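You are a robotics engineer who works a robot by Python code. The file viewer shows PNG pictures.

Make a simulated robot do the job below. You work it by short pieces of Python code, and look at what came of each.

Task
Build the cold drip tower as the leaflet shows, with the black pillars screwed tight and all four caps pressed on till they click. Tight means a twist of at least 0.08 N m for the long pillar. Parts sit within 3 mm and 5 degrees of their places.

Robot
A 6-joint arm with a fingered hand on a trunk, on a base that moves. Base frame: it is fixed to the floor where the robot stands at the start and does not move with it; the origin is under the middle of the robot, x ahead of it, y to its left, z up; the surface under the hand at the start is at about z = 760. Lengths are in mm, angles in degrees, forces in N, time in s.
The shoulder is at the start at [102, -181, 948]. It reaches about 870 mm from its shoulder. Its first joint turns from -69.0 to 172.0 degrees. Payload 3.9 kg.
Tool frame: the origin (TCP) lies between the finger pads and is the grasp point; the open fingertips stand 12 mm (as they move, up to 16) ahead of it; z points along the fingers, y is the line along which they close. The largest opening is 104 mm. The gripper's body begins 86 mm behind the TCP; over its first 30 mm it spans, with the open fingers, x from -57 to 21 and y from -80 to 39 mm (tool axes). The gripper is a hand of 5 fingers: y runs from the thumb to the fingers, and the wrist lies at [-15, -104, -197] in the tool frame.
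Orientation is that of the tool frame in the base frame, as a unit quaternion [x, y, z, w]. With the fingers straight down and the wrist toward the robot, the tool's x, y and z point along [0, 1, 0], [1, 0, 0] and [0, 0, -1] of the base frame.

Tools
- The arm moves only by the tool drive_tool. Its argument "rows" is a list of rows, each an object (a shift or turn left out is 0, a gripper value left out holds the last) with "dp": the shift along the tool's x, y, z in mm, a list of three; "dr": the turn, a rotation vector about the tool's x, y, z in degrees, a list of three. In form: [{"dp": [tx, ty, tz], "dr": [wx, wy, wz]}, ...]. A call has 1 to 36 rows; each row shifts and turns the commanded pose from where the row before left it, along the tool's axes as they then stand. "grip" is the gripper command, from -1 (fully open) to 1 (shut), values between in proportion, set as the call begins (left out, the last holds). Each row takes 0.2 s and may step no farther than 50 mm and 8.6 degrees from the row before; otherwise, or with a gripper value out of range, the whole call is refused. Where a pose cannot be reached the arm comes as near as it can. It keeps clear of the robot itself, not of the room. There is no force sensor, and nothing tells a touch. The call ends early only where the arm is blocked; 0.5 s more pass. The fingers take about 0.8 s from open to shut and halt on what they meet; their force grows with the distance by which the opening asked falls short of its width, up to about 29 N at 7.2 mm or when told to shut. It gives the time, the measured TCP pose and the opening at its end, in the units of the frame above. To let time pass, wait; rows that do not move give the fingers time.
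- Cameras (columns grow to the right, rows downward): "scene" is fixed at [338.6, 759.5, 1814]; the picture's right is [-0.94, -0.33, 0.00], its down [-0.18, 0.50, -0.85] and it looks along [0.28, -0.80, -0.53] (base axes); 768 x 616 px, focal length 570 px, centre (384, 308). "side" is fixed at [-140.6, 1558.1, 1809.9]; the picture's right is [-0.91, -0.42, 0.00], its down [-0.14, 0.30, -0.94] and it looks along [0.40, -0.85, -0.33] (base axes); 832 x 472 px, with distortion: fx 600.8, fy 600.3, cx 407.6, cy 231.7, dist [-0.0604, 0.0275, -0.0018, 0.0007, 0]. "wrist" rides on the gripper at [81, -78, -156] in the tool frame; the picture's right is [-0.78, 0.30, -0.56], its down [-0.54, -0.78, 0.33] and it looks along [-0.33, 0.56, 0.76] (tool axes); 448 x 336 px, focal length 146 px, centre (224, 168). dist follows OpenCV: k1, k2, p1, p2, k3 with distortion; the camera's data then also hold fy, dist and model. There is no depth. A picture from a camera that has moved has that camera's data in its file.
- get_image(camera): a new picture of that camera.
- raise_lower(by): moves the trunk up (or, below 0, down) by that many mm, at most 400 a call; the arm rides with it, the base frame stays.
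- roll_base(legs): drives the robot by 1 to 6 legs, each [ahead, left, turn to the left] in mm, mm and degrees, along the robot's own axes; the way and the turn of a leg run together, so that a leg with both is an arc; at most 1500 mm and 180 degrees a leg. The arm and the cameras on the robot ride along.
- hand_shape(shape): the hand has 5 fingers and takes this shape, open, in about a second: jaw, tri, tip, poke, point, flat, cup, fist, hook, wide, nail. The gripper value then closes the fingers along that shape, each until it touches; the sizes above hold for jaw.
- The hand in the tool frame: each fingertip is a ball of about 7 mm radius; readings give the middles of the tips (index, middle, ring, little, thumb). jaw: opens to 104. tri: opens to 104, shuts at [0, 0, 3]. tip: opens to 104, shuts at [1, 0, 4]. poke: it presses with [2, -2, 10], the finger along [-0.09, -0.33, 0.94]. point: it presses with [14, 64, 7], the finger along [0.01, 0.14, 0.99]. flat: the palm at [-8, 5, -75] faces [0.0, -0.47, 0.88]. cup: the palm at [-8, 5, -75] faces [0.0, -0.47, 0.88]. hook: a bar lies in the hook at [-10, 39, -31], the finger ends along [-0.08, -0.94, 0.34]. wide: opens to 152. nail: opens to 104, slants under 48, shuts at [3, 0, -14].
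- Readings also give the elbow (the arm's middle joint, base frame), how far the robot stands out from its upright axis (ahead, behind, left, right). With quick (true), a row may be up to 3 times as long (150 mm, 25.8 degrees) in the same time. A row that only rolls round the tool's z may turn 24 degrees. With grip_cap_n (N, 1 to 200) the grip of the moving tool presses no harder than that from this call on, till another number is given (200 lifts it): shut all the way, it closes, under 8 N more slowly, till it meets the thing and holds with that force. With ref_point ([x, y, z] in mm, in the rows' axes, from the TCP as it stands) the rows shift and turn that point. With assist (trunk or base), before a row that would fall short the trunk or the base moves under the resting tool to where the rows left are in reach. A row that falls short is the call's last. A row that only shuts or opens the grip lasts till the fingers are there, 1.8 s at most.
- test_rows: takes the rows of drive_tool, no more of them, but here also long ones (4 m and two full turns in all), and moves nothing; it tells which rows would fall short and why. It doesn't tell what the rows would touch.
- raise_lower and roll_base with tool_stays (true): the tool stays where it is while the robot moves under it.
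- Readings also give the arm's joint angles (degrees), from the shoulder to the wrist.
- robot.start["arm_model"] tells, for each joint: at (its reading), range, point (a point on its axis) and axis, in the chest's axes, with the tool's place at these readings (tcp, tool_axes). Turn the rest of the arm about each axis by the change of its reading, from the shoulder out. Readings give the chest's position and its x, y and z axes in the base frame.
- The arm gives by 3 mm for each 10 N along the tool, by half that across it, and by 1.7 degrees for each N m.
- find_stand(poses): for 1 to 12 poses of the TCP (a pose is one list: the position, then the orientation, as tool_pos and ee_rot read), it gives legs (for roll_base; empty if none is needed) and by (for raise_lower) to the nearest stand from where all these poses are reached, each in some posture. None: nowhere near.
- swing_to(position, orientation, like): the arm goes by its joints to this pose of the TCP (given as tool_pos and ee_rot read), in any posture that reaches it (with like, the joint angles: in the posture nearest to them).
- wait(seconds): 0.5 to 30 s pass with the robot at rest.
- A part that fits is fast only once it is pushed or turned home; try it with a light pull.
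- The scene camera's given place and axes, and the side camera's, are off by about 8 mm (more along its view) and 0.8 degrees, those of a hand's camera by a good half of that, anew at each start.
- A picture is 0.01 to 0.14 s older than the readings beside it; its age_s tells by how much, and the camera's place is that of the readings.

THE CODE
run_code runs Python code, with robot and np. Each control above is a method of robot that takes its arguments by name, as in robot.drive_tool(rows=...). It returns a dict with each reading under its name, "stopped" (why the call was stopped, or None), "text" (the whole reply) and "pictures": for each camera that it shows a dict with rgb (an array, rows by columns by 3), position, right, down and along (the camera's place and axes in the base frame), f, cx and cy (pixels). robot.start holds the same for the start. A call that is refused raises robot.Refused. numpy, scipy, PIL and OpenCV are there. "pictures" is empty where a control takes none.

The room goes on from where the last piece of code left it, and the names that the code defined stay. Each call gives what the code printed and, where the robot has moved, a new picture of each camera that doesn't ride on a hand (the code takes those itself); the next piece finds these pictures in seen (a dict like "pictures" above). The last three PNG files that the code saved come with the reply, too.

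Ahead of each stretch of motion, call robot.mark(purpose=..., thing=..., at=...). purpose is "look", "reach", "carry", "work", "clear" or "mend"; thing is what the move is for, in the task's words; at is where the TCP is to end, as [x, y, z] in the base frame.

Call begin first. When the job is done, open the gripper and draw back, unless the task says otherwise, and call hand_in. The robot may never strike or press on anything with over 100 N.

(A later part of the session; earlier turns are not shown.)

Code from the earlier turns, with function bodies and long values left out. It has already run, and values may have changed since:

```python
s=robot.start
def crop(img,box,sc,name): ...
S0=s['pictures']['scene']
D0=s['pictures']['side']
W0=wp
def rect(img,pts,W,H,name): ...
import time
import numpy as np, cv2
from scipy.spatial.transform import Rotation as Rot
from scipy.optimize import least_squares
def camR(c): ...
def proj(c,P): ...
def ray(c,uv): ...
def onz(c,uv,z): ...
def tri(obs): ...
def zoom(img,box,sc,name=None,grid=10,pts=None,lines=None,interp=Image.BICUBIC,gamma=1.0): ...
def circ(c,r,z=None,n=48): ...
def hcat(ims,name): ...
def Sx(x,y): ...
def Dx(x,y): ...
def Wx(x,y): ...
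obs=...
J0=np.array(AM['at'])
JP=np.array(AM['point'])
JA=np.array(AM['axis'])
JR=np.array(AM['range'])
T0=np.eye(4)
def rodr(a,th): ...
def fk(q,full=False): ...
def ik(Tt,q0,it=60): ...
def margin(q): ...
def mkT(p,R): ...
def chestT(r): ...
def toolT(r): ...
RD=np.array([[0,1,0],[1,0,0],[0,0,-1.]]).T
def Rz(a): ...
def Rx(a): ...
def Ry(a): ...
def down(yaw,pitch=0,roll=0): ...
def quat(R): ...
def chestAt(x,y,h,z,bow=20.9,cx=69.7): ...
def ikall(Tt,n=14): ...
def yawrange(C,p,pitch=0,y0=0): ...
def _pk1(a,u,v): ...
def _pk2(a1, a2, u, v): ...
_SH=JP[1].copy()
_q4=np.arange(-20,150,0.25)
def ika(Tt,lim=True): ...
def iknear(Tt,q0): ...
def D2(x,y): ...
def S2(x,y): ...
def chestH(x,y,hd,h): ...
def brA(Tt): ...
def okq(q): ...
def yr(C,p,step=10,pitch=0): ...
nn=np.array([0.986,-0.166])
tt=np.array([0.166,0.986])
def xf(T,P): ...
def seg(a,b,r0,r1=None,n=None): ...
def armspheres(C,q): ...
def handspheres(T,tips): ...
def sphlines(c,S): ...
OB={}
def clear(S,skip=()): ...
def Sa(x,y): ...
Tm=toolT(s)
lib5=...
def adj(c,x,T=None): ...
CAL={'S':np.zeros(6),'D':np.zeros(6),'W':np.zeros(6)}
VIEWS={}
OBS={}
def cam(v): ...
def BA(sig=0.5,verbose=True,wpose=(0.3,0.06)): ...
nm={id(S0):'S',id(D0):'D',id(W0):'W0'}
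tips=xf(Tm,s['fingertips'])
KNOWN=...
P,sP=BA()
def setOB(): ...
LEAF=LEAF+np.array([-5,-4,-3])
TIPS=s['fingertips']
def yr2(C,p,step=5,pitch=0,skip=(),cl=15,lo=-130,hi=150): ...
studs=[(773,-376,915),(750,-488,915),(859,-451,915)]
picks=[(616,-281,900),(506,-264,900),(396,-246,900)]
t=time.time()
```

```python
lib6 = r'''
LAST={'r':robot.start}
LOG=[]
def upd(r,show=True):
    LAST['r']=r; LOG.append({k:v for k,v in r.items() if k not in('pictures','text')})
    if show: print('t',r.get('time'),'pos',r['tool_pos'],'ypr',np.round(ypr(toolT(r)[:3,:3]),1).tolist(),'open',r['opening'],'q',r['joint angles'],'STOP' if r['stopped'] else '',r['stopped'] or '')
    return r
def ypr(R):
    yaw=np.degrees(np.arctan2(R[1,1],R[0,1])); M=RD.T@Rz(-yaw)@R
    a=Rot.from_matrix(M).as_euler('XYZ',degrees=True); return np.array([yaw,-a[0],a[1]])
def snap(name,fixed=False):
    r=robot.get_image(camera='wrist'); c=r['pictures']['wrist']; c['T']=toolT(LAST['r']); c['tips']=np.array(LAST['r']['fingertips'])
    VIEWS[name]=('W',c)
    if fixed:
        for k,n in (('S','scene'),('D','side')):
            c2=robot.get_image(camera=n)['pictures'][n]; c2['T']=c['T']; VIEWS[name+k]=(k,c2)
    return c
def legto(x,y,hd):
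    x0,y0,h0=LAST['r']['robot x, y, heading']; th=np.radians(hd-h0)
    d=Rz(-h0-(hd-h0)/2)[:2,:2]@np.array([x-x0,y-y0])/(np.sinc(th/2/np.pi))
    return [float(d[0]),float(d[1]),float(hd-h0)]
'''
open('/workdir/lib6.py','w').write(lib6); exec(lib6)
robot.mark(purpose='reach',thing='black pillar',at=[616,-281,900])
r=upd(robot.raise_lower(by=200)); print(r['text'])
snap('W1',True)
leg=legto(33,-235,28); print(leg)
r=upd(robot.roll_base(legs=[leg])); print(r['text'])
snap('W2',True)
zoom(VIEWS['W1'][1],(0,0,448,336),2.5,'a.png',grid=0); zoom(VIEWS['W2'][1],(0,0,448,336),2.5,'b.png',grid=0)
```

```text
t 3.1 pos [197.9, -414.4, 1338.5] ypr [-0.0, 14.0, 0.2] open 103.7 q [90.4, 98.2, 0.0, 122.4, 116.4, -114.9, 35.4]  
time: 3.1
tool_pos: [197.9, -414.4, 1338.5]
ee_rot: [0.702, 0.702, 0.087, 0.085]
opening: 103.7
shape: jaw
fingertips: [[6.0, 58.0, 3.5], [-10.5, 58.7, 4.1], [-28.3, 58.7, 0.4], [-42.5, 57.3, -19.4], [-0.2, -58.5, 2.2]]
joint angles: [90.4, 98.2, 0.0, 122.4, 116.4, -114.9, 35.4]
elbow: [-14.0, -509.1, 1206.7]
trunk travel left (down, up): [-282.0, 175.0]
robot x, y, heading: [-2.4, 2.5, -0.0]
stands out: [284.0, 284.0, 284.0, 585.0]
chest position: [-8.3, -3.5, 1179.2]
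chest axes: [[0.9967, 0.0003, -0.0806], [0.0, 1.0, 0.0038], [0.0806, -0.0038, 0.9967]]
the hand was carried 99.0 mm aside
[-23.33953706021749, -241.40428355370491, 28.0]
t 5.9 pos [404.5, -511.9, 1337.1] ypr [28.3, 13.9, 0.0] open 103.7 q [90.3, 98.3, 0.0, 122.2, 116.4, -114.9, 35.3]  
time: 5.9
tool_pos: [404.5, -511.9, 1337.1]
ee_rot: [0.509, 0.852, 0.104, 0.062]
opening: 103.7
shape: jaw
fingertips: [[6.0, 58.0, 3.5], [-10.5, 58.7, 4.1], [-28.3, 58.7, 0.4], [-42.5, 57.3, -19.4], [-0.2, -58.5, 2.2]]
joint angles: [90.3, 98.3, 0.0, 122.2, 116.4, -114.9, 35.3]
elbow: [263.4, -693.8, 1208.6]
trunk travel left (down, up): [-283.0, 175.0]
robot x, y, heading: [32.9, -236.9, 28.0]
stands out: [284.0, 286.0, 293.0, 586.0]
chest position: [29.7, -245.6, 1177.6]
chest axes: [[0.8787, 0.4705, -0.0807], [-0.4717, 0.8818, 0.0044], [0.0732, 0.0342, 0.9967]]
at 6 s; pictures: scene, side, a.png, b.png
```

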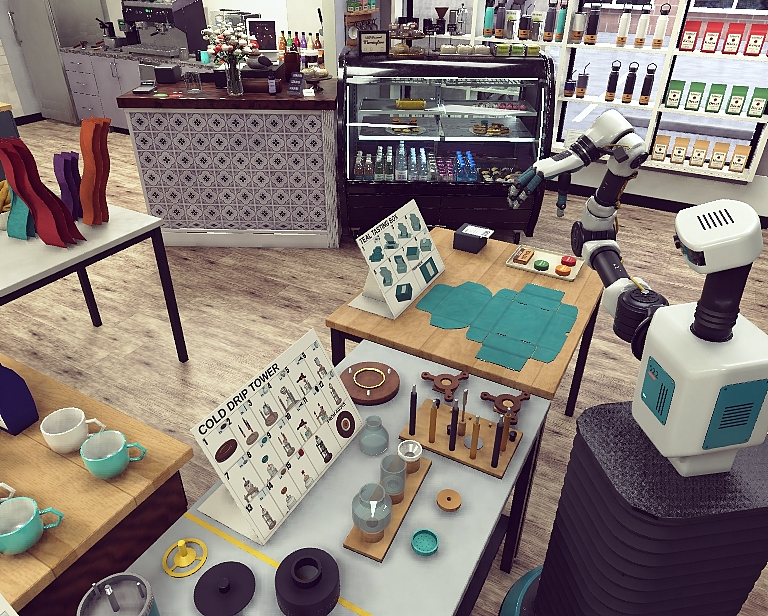

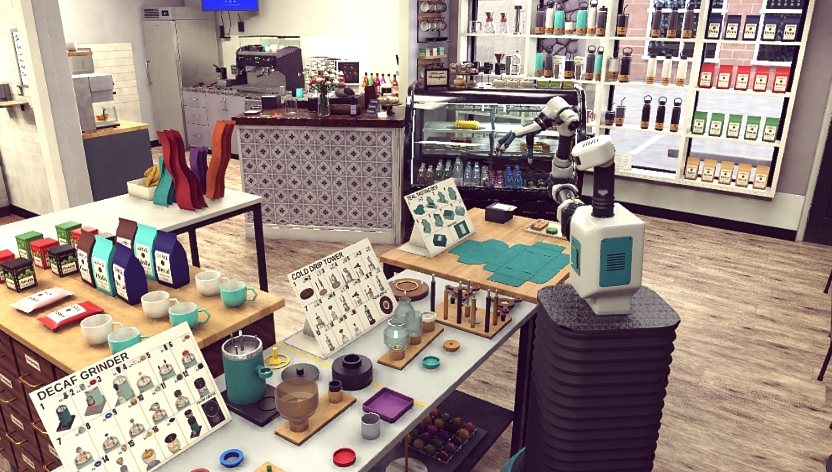

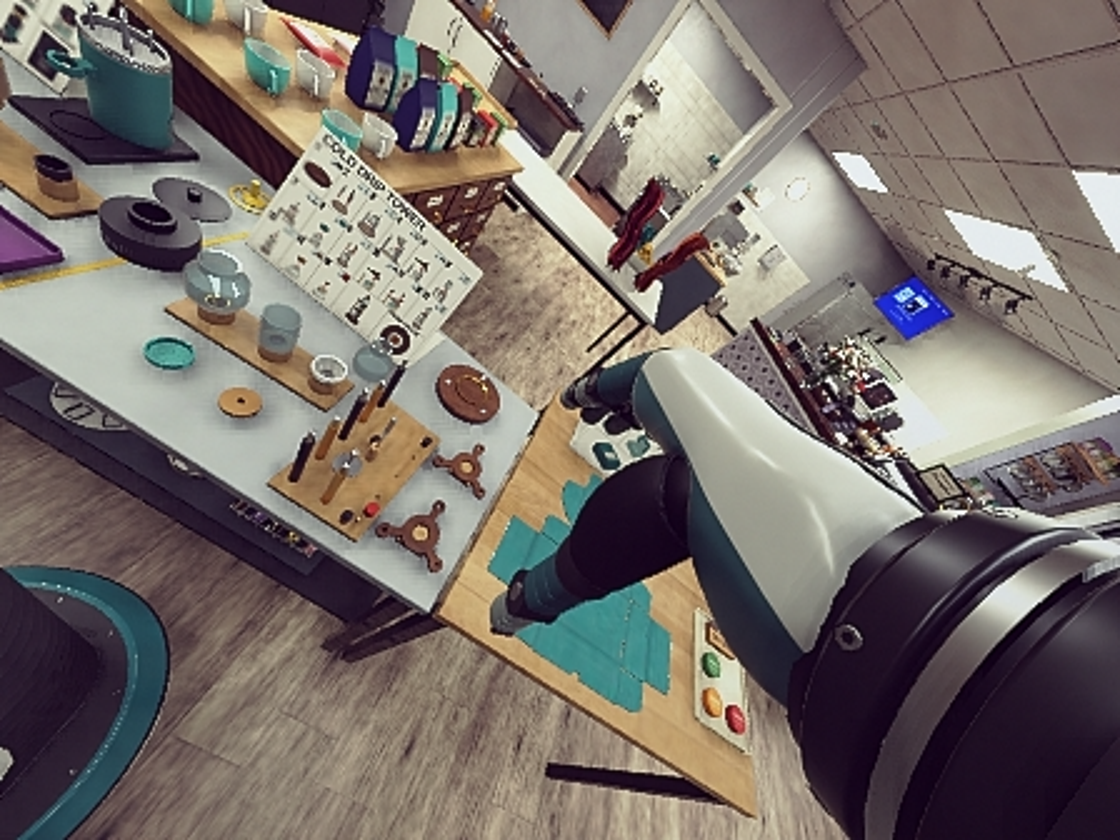

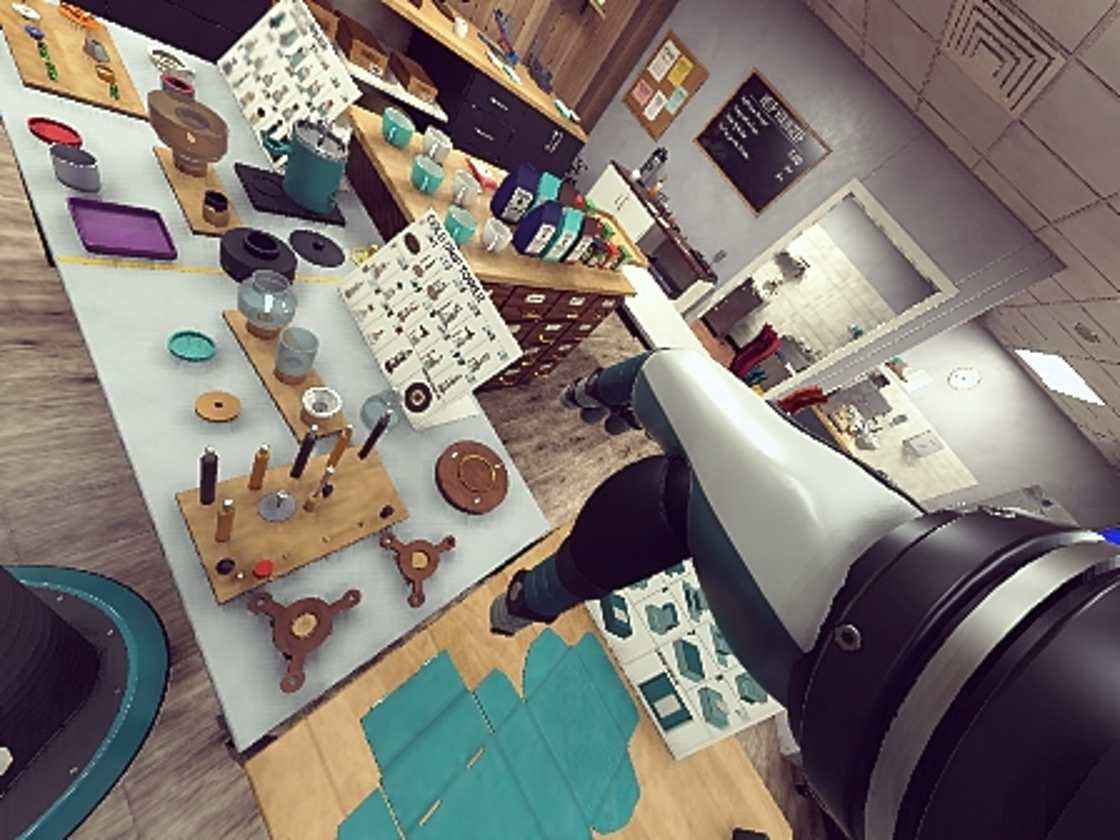

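```python
C=chestT(r); Ci=np.linalg.inv(C)
print([yr2(C,p,5,lo=-90,hi=110) for p in studs[::-1]],[yr2(C,p,5) for p in picks])
qn=np.array(r['joint angles']); print((C@fk(qn))[:3,3],r['tool_pos'])
for tgt,ya in (([640,-320,1060],35),([616,-281,1010],45),([616,-281,900],45),([700,-350,1080],20)):
    Tt=mkT(tgt,down(ya)); qa=brA(Ci@Tt); print(tgt,qa)
    if qa is None: continue
    for t_ in np.linspace(0,1,9):
        qq=qn+(qa-qn)*t_; Tq=C@fk(qq)
        print('   ',Tq[:3,3],clear(armspheres(C,qq)),clear(handspheres(Tq,TIPS)),xf(C,fk(qq,True)[2][2]))
```

```text
[(-55, 30), (-45, 80), (-45, 85)] [(5, 105), (60, 120), (120, 130)]
[ 400.7 -508.  1339.9] [404.5, -511.9, 1337.1]
[640, -320, 1060] [  43.1   58.1    0.   118.9   66.  -104.6   20.8]
    [ 400.7 -508.  1339.9] (np.float64(303.27261411288873), 'br3') (np.float64(451.9756251245392), 'needle') [ 261.  -694.6 1208.1]
    [ 441.1 -489.6 1331.7] (np.float64(303.26228723909026), 'br3') (np.float64(434.37744629155196), 'needle') [ 290.7 -682.1 1207.5]
    [ 479.8 -470.  1316.6] (np.float64(302.2935904750673), 'br3') (np.float64(413.6451299472061), 'needle') [ 318.6 -667.7 1200.7]
    [ 516.1 -449.7 1294.7] (np.float64(298.4956828479332), 'br3') (np.float64(384.85086440925306), 'blk1') [ 343.5 -651.9 1187.8]
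    [ 549.  -429.5 1266.1] (np.float64(291.1894606670478), 'br3') (np.float64(346.62589713288605), 'blk1') [ 364.6 -635.3 1169.5]
    [ 577.6 -409.9 1231.3] (np.float64(280.0230796926483), 'br3') (np.float64(305.3055035745058), 'blk1') [ 381.  -618.4 1146.3]
    [ 601.2 -391.5 1190.9] (np.float64(264.9987616829516), 'br3') (np.float64(261.0821701700628), 'blk1') [ 392.  -601.6 1119. ]
    [ 619.  -374.9 1145.6] (np.float64(240.94358576731082), 'needle') (np.float64(214.24396207942962), 'blk1') [ 397.1 -585.3 1088.7]
    [ 630.4 -360.4 1096.4] (np.float64(213.04988249756462), 'needle') (np.float64(165.30425788780317), 'blk1') [ 395.9 -569.7 1056.4]
[616, -281, 1010] [ 36.   54.1   0.  122.8  65.7 -99.9  15.2]
    [ 400.7 -508.  1339.9] (np.float64(303.27261411288873), 'br3') (np.float64(451.9756251245392), 'needle') [ 261.  -694.6 1208.1]
    [ 444.2 -483.7 1328.3] (np.float64(303.26077495169596), 'br3') (np.float64(428.6195104875874), 'needle') [ 293.8 -680.6 1207.2]
    [ 485.  -458.1 1308.3] (np.float64(301.70080316899623), 'br3') (np.float64(401.5852976163132), 'needle') [ 324.  -664.5 1198.3]
    [ 521.8 -431.9 1280.2] (np.float64(296.51238171488205), 'br3') (np.float64(363.31980726640893), 'blk1') [ 350.4 -646.9 1182. ]
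    [ 553.5 -406.  1244.6] (np.float64(286.9470260670727), 'br3') (np.float64(317.3909357717822), 'blk1') [ 371.5 -628.7 1159. ]
    [ 579.2 -381.3 1202.5] (np.float64(272.735779649538), 'br3') (np.float64(268.49400004378606), 'blk1') [ 386.2 -610.5 1130.4]
    [ 598.  -358.6 1154.9] (np.float64(252.64886209108528), 'needle') (np.float64(216.99082290114137), 'blk1') [ 393.7 -592.8 1097.4]
    [ 609.4 -338.4 1102.9] (np.float64(221.66625514041556), 'needle') (np.float64(163.21994475070125), 'blk1') [ 393.4 -576.2 1061.6]
    [ 612.9 -321.5 1048. ] (np.float64(191.73218179719208), 'table') (np.float64(107.84867638932735), 'blk1') [ 384.8 -561.  1024.5]
[616, -281, 900] [ 20.2  52.1   0.  121.4  57.  -86.3  10.3]
    [ 400.7 -508.  1339.9] (np.float64(303.27261411288873), 'br3') (np.float64(451.9756251245392), 'needle') [ 261.  -694.6 1208.1]
    [ 453.7 -478.  1326.2] (np.float64(303.25747204304), 'br3') (np.float64(425.0016440794138), 'needle') [ 296.  -679.5 1207.2]
    [ 503.  -447.2 1299.9] (np.float64(301.2100312414784), 'br3') (np.float64(391.3480297948601), 'blk1') [ 327.6 -662.4 1195.5]
    [ 546.4 -416.9 1261.5] (np.float64(294.76088856077325), 'br3') (np.float64(339.0164002760815), 'blk1') [ 353.7 -644.4 1174.1]
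    [ 582.1 -388.8 1212.5] (np.float64(282.59608177619725), 'br3') (np.float64(281.89449554629795), 'blk1') [ 372.  -626.8 1144.3]
    [ 608.4 -364.1 1154.5] (np.float64(265.45567770792434), 'br3') (np.float64(220.48318847620473), 'blk1') [ 381.  -610.5 1108.2]
    [ 624.1 -344.1 1089.7] (np.float64(234.1717004290017), 'table') (np.float64(155.4876952963453), 'blk1') [ 379.6 -596.2 1068.2]
    [ 628.3 -329.7 1020.4] (np.float64(192.44366414502895), 'table') (np.float64(88.56546442119664), 'blk1') [ 367.1 -584.3 1026.9]
    [ 620.6 -321.4  949. ] (np.float64(152.8686734326211), 'table') (np.float64(28.8038292424377), 'blk1') [ 343.7 -575.1  987. ]
[700, -350, 1080] [  52.2   50.9    0.   107.3   49.8 -112.5   18.9]
    [ 400.7 -508.  1339.9] (np.float64(303.27261411288873), 'br3') (np.float64(451.9756251245392), 'needle') [ 261.  -694.6 1208.1]
    [ 445.4 -498.1 1339. ] (np.float64(303.26425158301356), 'br3') (np.float64(445.58177206526744), 'needle') [ 294.8 -680.2 1206.4]
    [ 489.6 -486.4 1330.5] (np.float64(301.57872389678926), 'br3') (np.float64(433.75974219503763), 'needle') [ 326.2 -663.  1198.9]
    [ 532.4 -473.3 1314.1] (np.float64(296.41000608146135), 'br3') (np.float64(410.76007620756786), 'needle') [ 354.5 -643.5 1185.8]
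    [ 572.4 -459.5 1289.5] (np.float64(287.06786220901256), 'br3') (np.float64(383.3523160681262), 'blk1') [ 378.7 -622.3 1167.5]
    [ 608.4 -445.4 1256.9] (np.float64(273.09235612200854), 'br3') (np.float64(345.9278620301364), 'leaflet') [ 398.1 -599.7 1144.6]
    [ 639.  -431.4 1216.8] (np.float64(246.87655423662414), 'needle') (np.float64(292.6030973306755), 'leaflet') [ 412.  -576.4 1117.8]
    [ 663.  -418.  1170.1] (np.float64(208.5844038150089), 'needle') (np.float64(239.98432918150706), 'leaflet') [ 419.9 -552.6 1088.1]
    [ 679.2 -405.5 1117.7] (np.float64(171.6324742772646), 'needle') (np.float64(193.6973699824112), 'leaflet') [ 421.6 -528.9 1056.4]
at 6 s; pictures: none, as the robot has not moved
```

```python
lib3b = r'''
_W5=JP[4]+JA[4]*((JP[5]-JP[4])@JA[4])
_d4=np.array([np.linalg.norm(JP[3]+rodr(JA[3],np.radians(a-J0[3]))@(_W5-JP[3])-_SH) for a in _q4]); _im=_d4.argmax()
def _ikw(Tt,q7):
    # wrist point W5 for a given last joint
    w=Tt[:3,:3]@(T0[:3,:3].T@(JP[6]+rodr(JA[6],-np.radians(q7-J0[6]))@(_W5-JP[6])-T0[:3,3]))+Tt[:3,3]
    d=np.linalg.norm(w-_SH); dd=np.clip(d,_d4[-1],_d4[_im]-1)
    q4=np.interp(-dd,-_d4[_im:],_q4[_im:]); R4=rodr(JA[3],np.radians(q4-J0[3]))
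    u=JP[3]+R4@(_W5-JP[3])-_SH; out=[]
    for t1,t2 in _pk2(JA[0],JA[1],u,(w-_SH)*np.linalg.norm(u)/d):
        Rw=(rodr(JA[0],t1)@rodr(JA[1],t2)@R4).T@Tt[:3,:3]@T0[:3,:3].T
        for t5,t6 in _pk2(JA[4],JA[5],JA[6],Rw@JA[6]):
            Rr=(rodr(JA[4],t5)@rodr(JA[5],t6)).T@Rw; t7=_pk1(JA[6],JA[5],Rr@JA[5])
            q=J0+np.degrees([t1,t2,0,0,t5,t6,t7]); q[3]=q4; out.append((q+180)%360-180)
    return out
def brA(Tt,q0=None):
    if q0 is None:
        q0=None; q7=10
        for k in range(3):
            ss=[q for q in _ikw(Tt,q7) if q[5]<0]
            if not ss: break
            q0=min(ss,key=lambda q:q[1]); q7=q0[6]
        if q0 is None: q0=np.array([40,50,0,100,40,-85,20.])
    q,ok=ik(Tt,np.clip(q0,JR[:,0],JR[:,1]),15)
    return q if ok else None
def okq(q): return q is not None and margin(q)>3 and q[3]>_q4[_im]+9 and q[5]<-15 and q[1]<95
'''
open('/workdir/lib3b.py','w').write(lib3b); exec(lib3b)
print(_d4[_im],_q4[_im],_d4[np.searchsorted(_q4,144)])
print([yr2(C,p,5,lo=-120,hi=130) for p in studs[::-1]],[yr2(C,p,5) for p in picks])
for tgt,ya in (([640,-320,1060],35),([616,-281,1010],45),([616,-281,900],45),([700,-350,1080],20),([859,-451,940],35)):
    Tt=mkT(tgt,down(ya)); qa=brA(Ci@Tt); print(tgt,qa)
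    if qa is None: continue
    print(min(clear(armspheres(C,qn+(qa-qn)*t_))[0] for t_ in np.linspace(0,1,9)),(C@fk(qa))[:3,3])
```

```text
636.8020157819911 10.75 254.1175361829944
[(-45, 25), (-110, 80), (-20, 85)] [(20, 105), (-25, 120), (125, 125)]
[640, -320, 1060] [  43.6   42.3    0.   117.8   50.8 -110.8   15.8]
125.98411823988647 [ 640. -320. 1060.]
[616, -281, 1010] [  36.5   36.8    0.   121.6   49.8 -107.5    9.3]
94.69997599837981 [ 616. -281. 1010.]
[616, -281, 900] [ 21.2  33.5   0.  118.9  41.3 -92.7   2.6]
83.19456450697803 [ 616. -281.  900.]
[700, -350, 1080] [  53.4   35.6    0.   103.2   32.8 -113.4   12.7]
89.32803321470831 [ 700. -350. 1080.]
[859, -451, 940] None
at 6 s; pictures: none, as the robot has not moved
```

```python
def chestH(x,y,hd,h):
    b=max(20.9-0.0814*h,0); return chestAt(x,y,hd,704+h+274*np.cos(np.radians(b)),b,-28+274*np.sin(np.radians(b)))
print(chestH(32.9,-236.9,28,200)[:3,3],C[:3,3])
t=time.time()
for lat in (-228,-300):
  for hd in (28,36,44,52):
    for h in (140,200):
        xy=nn*74+tt*lat; Cc=chestH(xy[0],xy[1],hd,h)
        a=[yr2(Cc,p,10,lo=-110,hi=110) for p in studs[::-1]]
        b=[yr2(Cc,p,10,lo=-30) for p in picks]
        print(xy.round(),hd,h,a,b)
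print(time.time()-t)
```

```text
[  30.6 -245.2 1177.1] [  29.7 -245.6 1177.6]
[  35. -237.] 28 140 [(-60, 40), (-50, 80), (-10, 100)] [(30, 100), (80, 120), None]
[  35. -237.] 28 200 [(-40, 30), (-110, 80), (-20, 80)] [(20, 100), (50, 120), None]
[  35. -237.] 36 140 [(-30, 50), (-50, -50), (-30, 90)] [(100, 120), (130, 140), None]
[  35. -237.] 36 200 [(-60, 40), (-70, -30), (-80, 90)] [(70, 120), (110, 110), (140, 140)]
[  35. -237.] 44 140 [(-50, -10), None, (-40, -40)] [(140, 140), None, None]
[  35. -237.] 44 200 [(-70, 40), (90, 100), (-60, -20)] [(120, 140), None, None]
[  35. -237.] 52 140 [(-90, -60), None, None] [None, None, None]
[  35. -237.] 52 200 [(-80, -40), None, (-60, -60)] [None, None, None]
[  23. -308.] 28 140 [(-50, 40), (-50, 80), (-10, 90)] [(50, 80), None, None]
[  23. -308.] 28 200 [(-30, 20), (-100, 90), (-70, 80)] [(40, 100), (20, 40), None]
[  23. -308.] 36 140 [(-60, 50), (-40, -10), (-20, 90)] [(30, 110), (80, 120), None]
[  23. -308.] 36 200 [(-50, 40), (-70, 90), (-90, 90)] [(20, 110), (-10, 120), (120, 120)]
[  23. -308.] 44 140 [(-70, 50), (90, 100), (60, 100)] [(100, 130), (130, 140), None]
[  23. -308.] 44 200 [(-60, 50), (-60, -40), (-70, 100)] [(80, 130), (110, 110), None]
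[  23. -308.] 52 140 [(-80, -30), None, (-40, -40)] [(140, 140), None, None]
[  23. -308.] 52 200 [(-70, -10), None, (-50, -30)] [(130, 140), None, None]
34.131386518478394
at 6 s; pictures: none, as the robot has not moved
```

```python
r=upd(robot.hand_shape(shape='tri')); print(r['fingertips'])
Tt=mkT([616,-281,1010],down(45)); qa=brA(Ci@Tt)
r=upd(robot.swing_to(position=Tt[:3,3].tolist(),orientation=quat(Tt[:3,:3]),like=qa.tolist())); print(r['text'])
snap('W3',True)
zoom(VIEWS['W3'][1],(0,0,448,336),3,'a.png',grid=0)
zoom(VIEWS['W3S'][1],(330,240,560,480),5,'b.png',grid=0)
```

```text
t 6.8 pos [405.1, -510.7, 1336.6] ypr [28.3, 14.0, 0.1] open 102.0 q [90.3, 98.3, 0.0, 122.3, 116.4, -114.9, 35.3]  
[[9.2, 57.4, 2.7], [-9.3, 58.2, 3.7], [-25.8, -6.6, -49.8], [-37.2, -8.8, -55.6], [-0.2, -58.5, 2.2]]
t 10.4 pos [615.5, -281.0, 1010.3] ypr [45.1, -0.2, 0.2] open 102.0 q [36.5, 37.1, 0.0, 122.5, 50.3, -107.9, 10.0]  
time: 10.4
tool_pos: [615.5, -281.0, 1010.3]
ee_rot: [0.382, 0.924, -0.001, -0.002]
opening: 102.0
shape: tri
fingertips: [[9.2, 57.4, 2.7], [-9.3, 58.2, 3.7], [-25.1, -6.4, -55.3], [-36.1, -8.2, -62.6], [0.2, -60.2, 2.3]]
joint angles: [36.5, 37.1, 0.0, 122.5, 50.3, -107.9, 10.0]
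elbow: [386.4, -481.4, 966.1]
trunk travel left (down, up): [-283.0, 175.0]
robot x, y, heading: [32.9, -236.9, 28.0]
stands out: [570.0, 286.0, 293.0, 460.0]
chest position: [31.1, -244.5, 1178.3]
chest axes: [[0.8787, 0.4702, -0.0825], [-0.4716, 0.8818, 0.0031], [0.0743, 0.0362, 0.9966]]
at 10 s; pictures: scene, side, a.png, b.png
```

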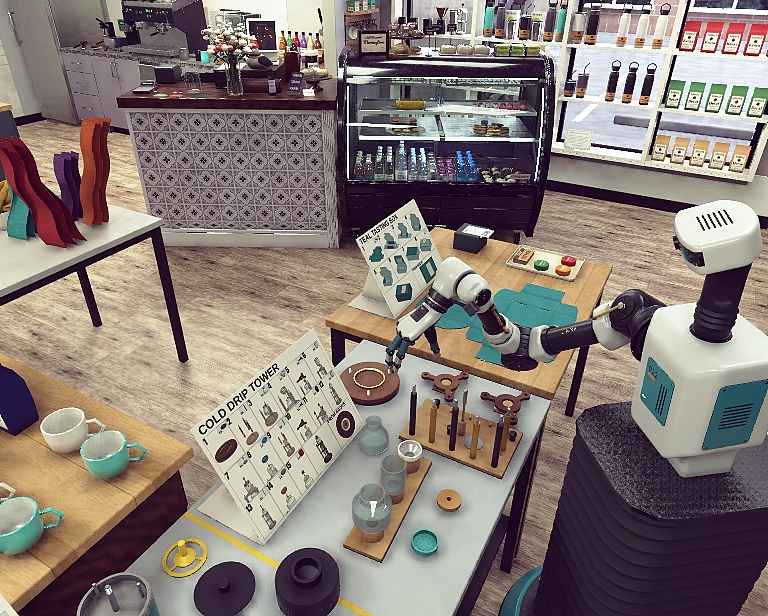

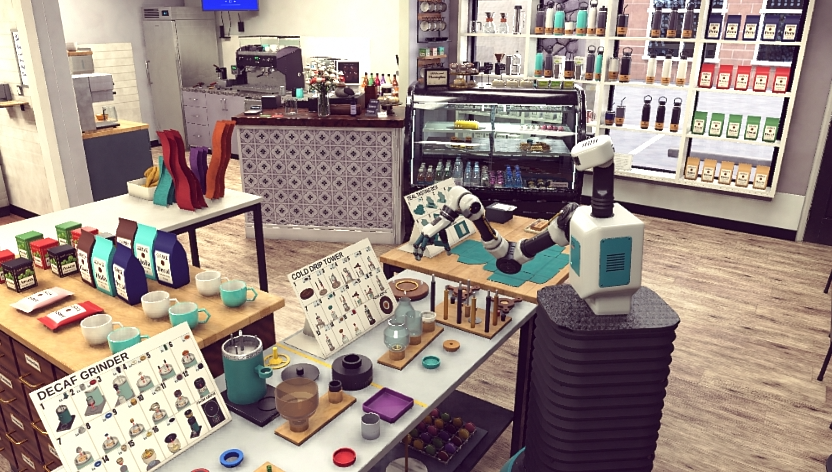

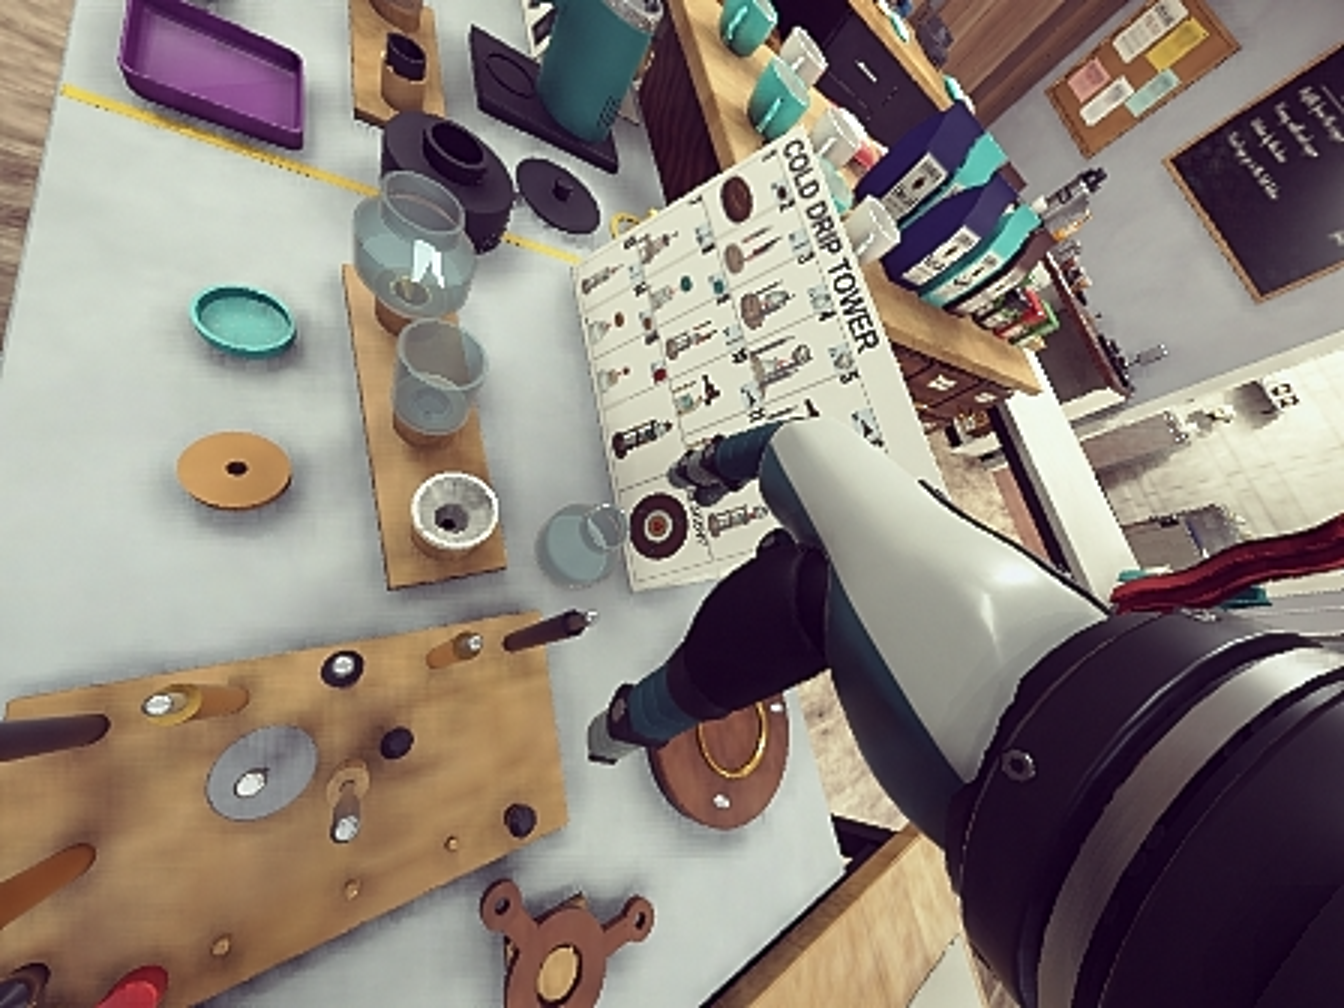

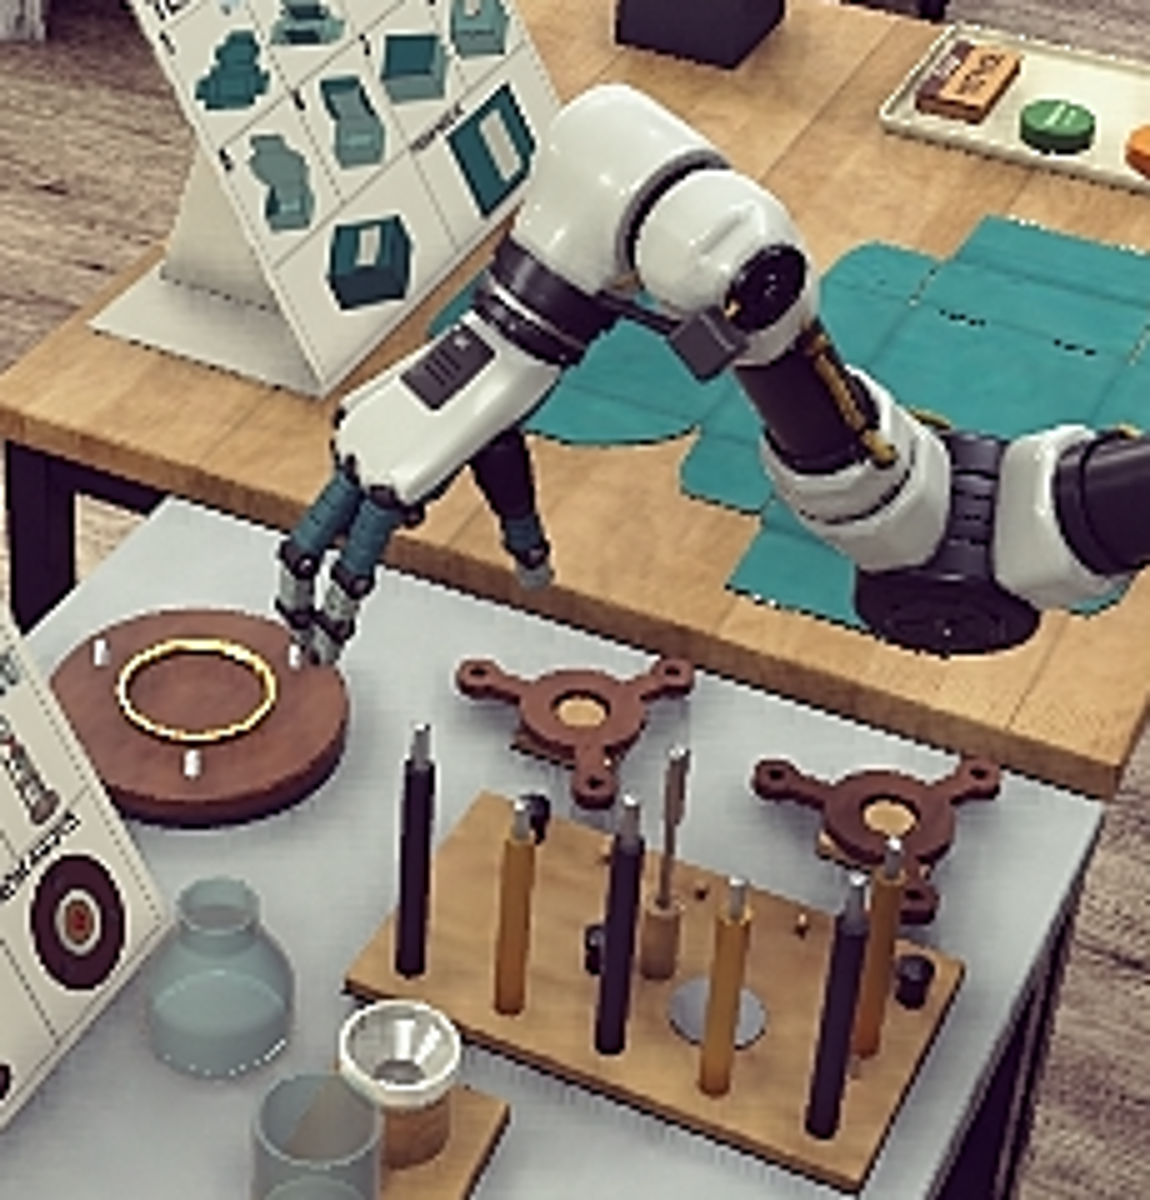

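```python
def show(v,box,sc,name=None,P_=None,grid=10,**k):
    c=cam(v); pts=None
    if P_ is not None: pts=[proj(c,p) for p in P_]
    return zoom(c,box,sc,name,grid=grid,pts=pts,**k)
PP=list(P.values())
show('W3',(0,170,160,336),7,'a.png',PP)
show('W3',(130,150,290,336),7,'b.png',PP)
show('W3',(50,40,210,200),7,'c.png',PP)
```

```text
at 10 s; pictures: a.png, b.png, c.png
```

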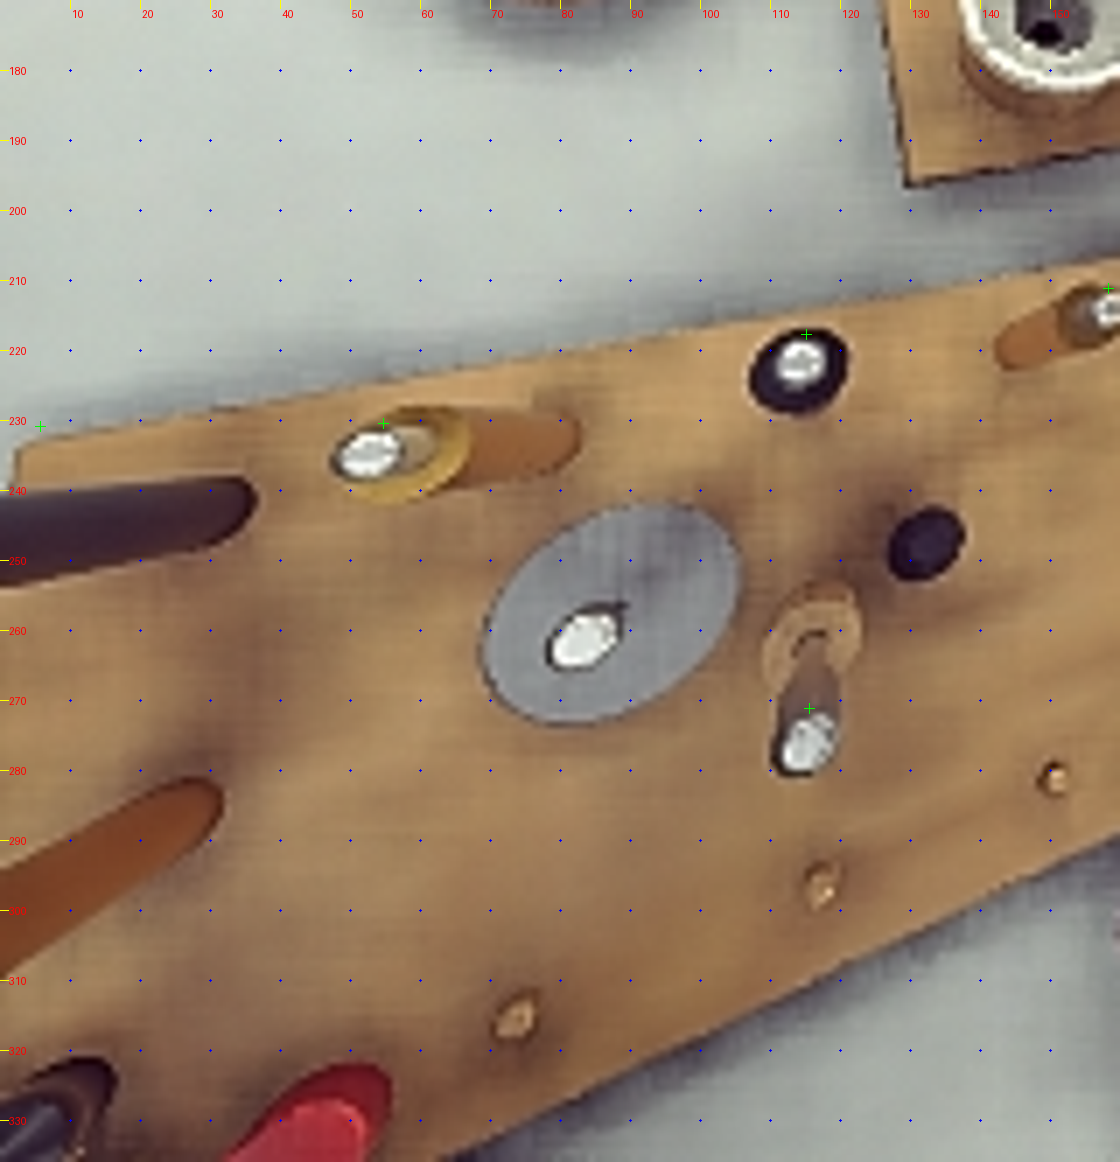

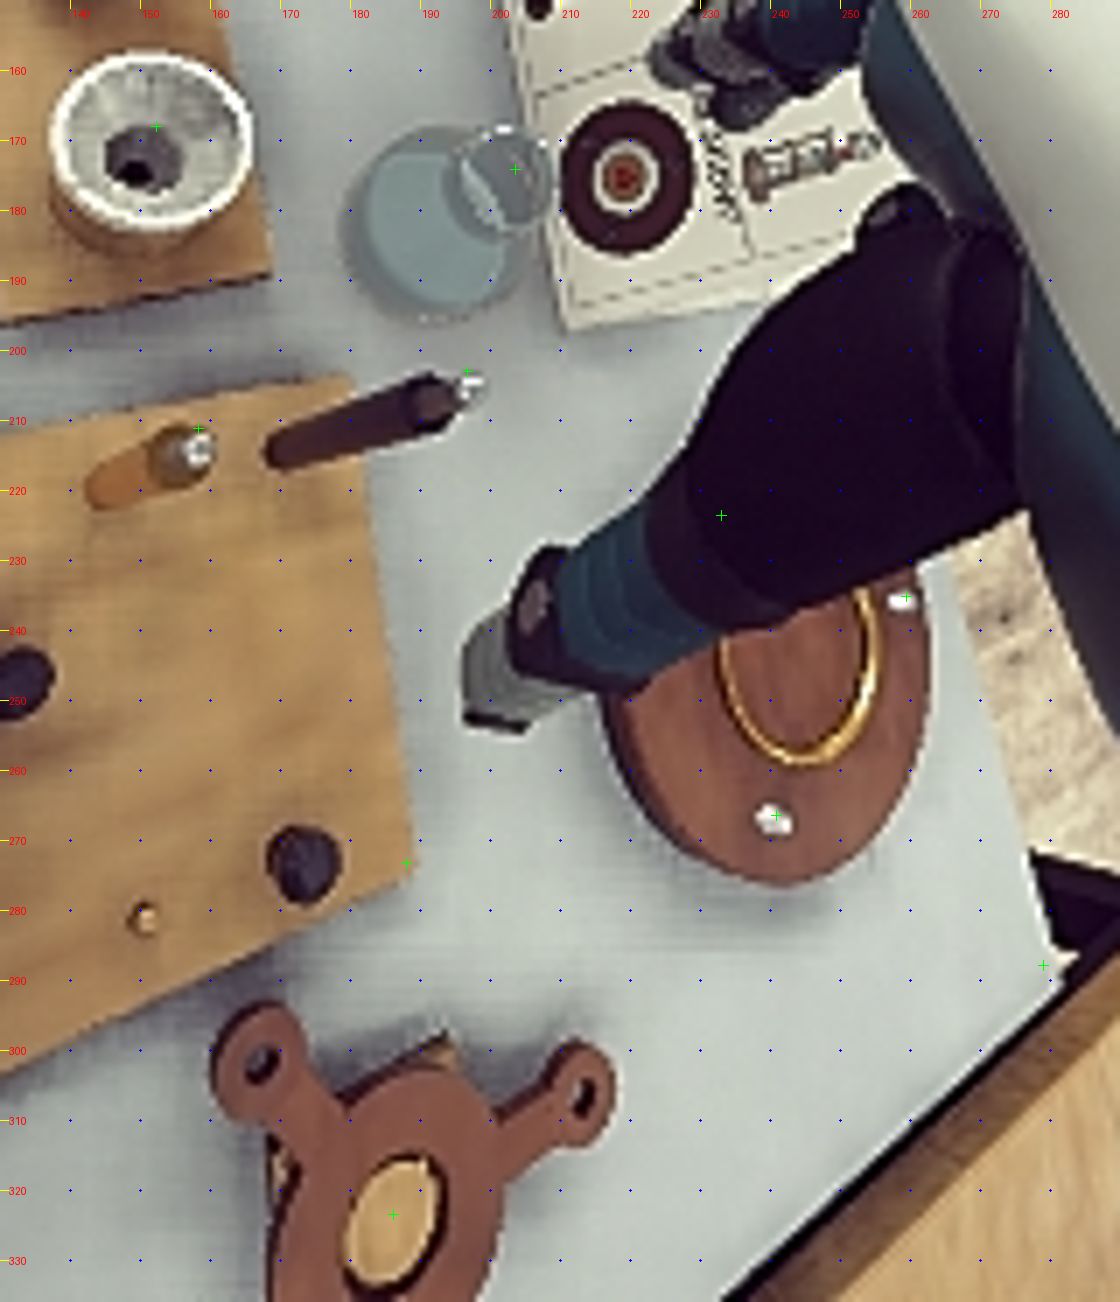

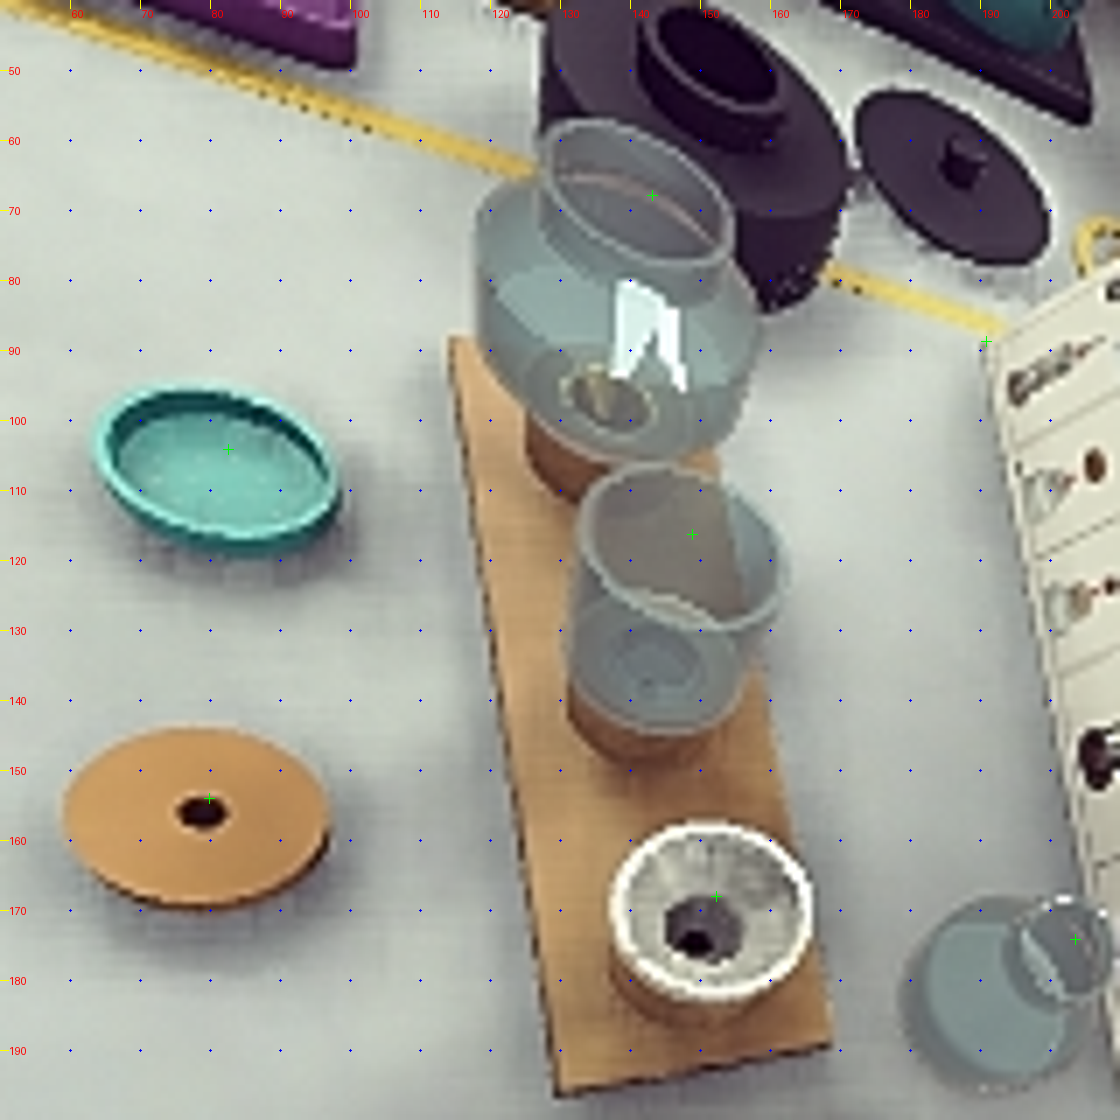

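```python
def add(v,org,sc,**k):
    for n,p in k.items(): OBS.setdefault(n,{})[v]=(org[0]+p[0]/sc,org[1]+p[1]/sc)
add('W3',(0,170),7,blk2=(799,361),br2=(370,454),needle=(806,743),rackc1=(17,448),filtertop=(584,638))
add('W3',(130,150),7,br1=(198,449),blk1=(471,385),funnel=(151,142),carafe=(508,180),studB=(775,819),studC=(903,600),rackc3=(414,875),sp1e1=(261,1062),sp1e2=(583,1096),brdc1=(272,273))
add('W3',(50,40),7,lid=(203,812),cyl=(683,547),globe=(638,193),sieve=(218,464),brdc2=(555,1088),brdc3=(447,338))
add('S',(330,340),5,sp1e1=(595,283),sp1e2=(478,175),sp1e3=(672,172),sp2e1=(776,273),sp2e2=(980,270),brdc2=(509,600),brdc3=(258,1102),brdc4=(67,1020))
add('W0',(90,0),6,sp1e1=(706,918),sp1e2=(829,886),sp1e3=(832,1035),sp2e1=(708,1071),sp2e3=(532,1138),filtertop=(436,855),brdc2=(345,700),brdc1=(432,628))
add('D',(270,225),5,brdc2=(868,512),brdc3=(655,716),brdc4=(538,680))
P,sP=BA()
PP=list(P.values())
show('W1',(50,90,220,250),7,'a.png',PP)
show('W2',(55,110,225,290),6.5,'b.png',PP)
```

```text
S [5.54, -3.08, -15.06, -0.1, -0.19, 0.33] [4.01, 4.03, 5.04, 0.17, 0.17, 0.18]
D [-0.1, 0.81, 12.63, 0.2, -0.13, -0.01] [4.84, 5.1, 8.58, 0.14, 0.14, 0.2]
W [-0.17, 1.23, 5.6, 0.39, -0.71, 0.05] [1.5, 1.6, 1.95, 0.16, 0.19, 0.15]
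S 32 rms 0.35 worst carafe 1.1
D 25 rms 0.33 worst globe 0.9
W0 30 rms 0.33 worst brdc2 0.8
W3 21 rms 0.29 worst carafe 0.5
known [[0.4, -1.1], [0.5, 0.4], [-0.2, 1.8], [-0.2, -1.2], [-0.5, 0.2]]
at 10 s; pictures: a.png, b.png
```

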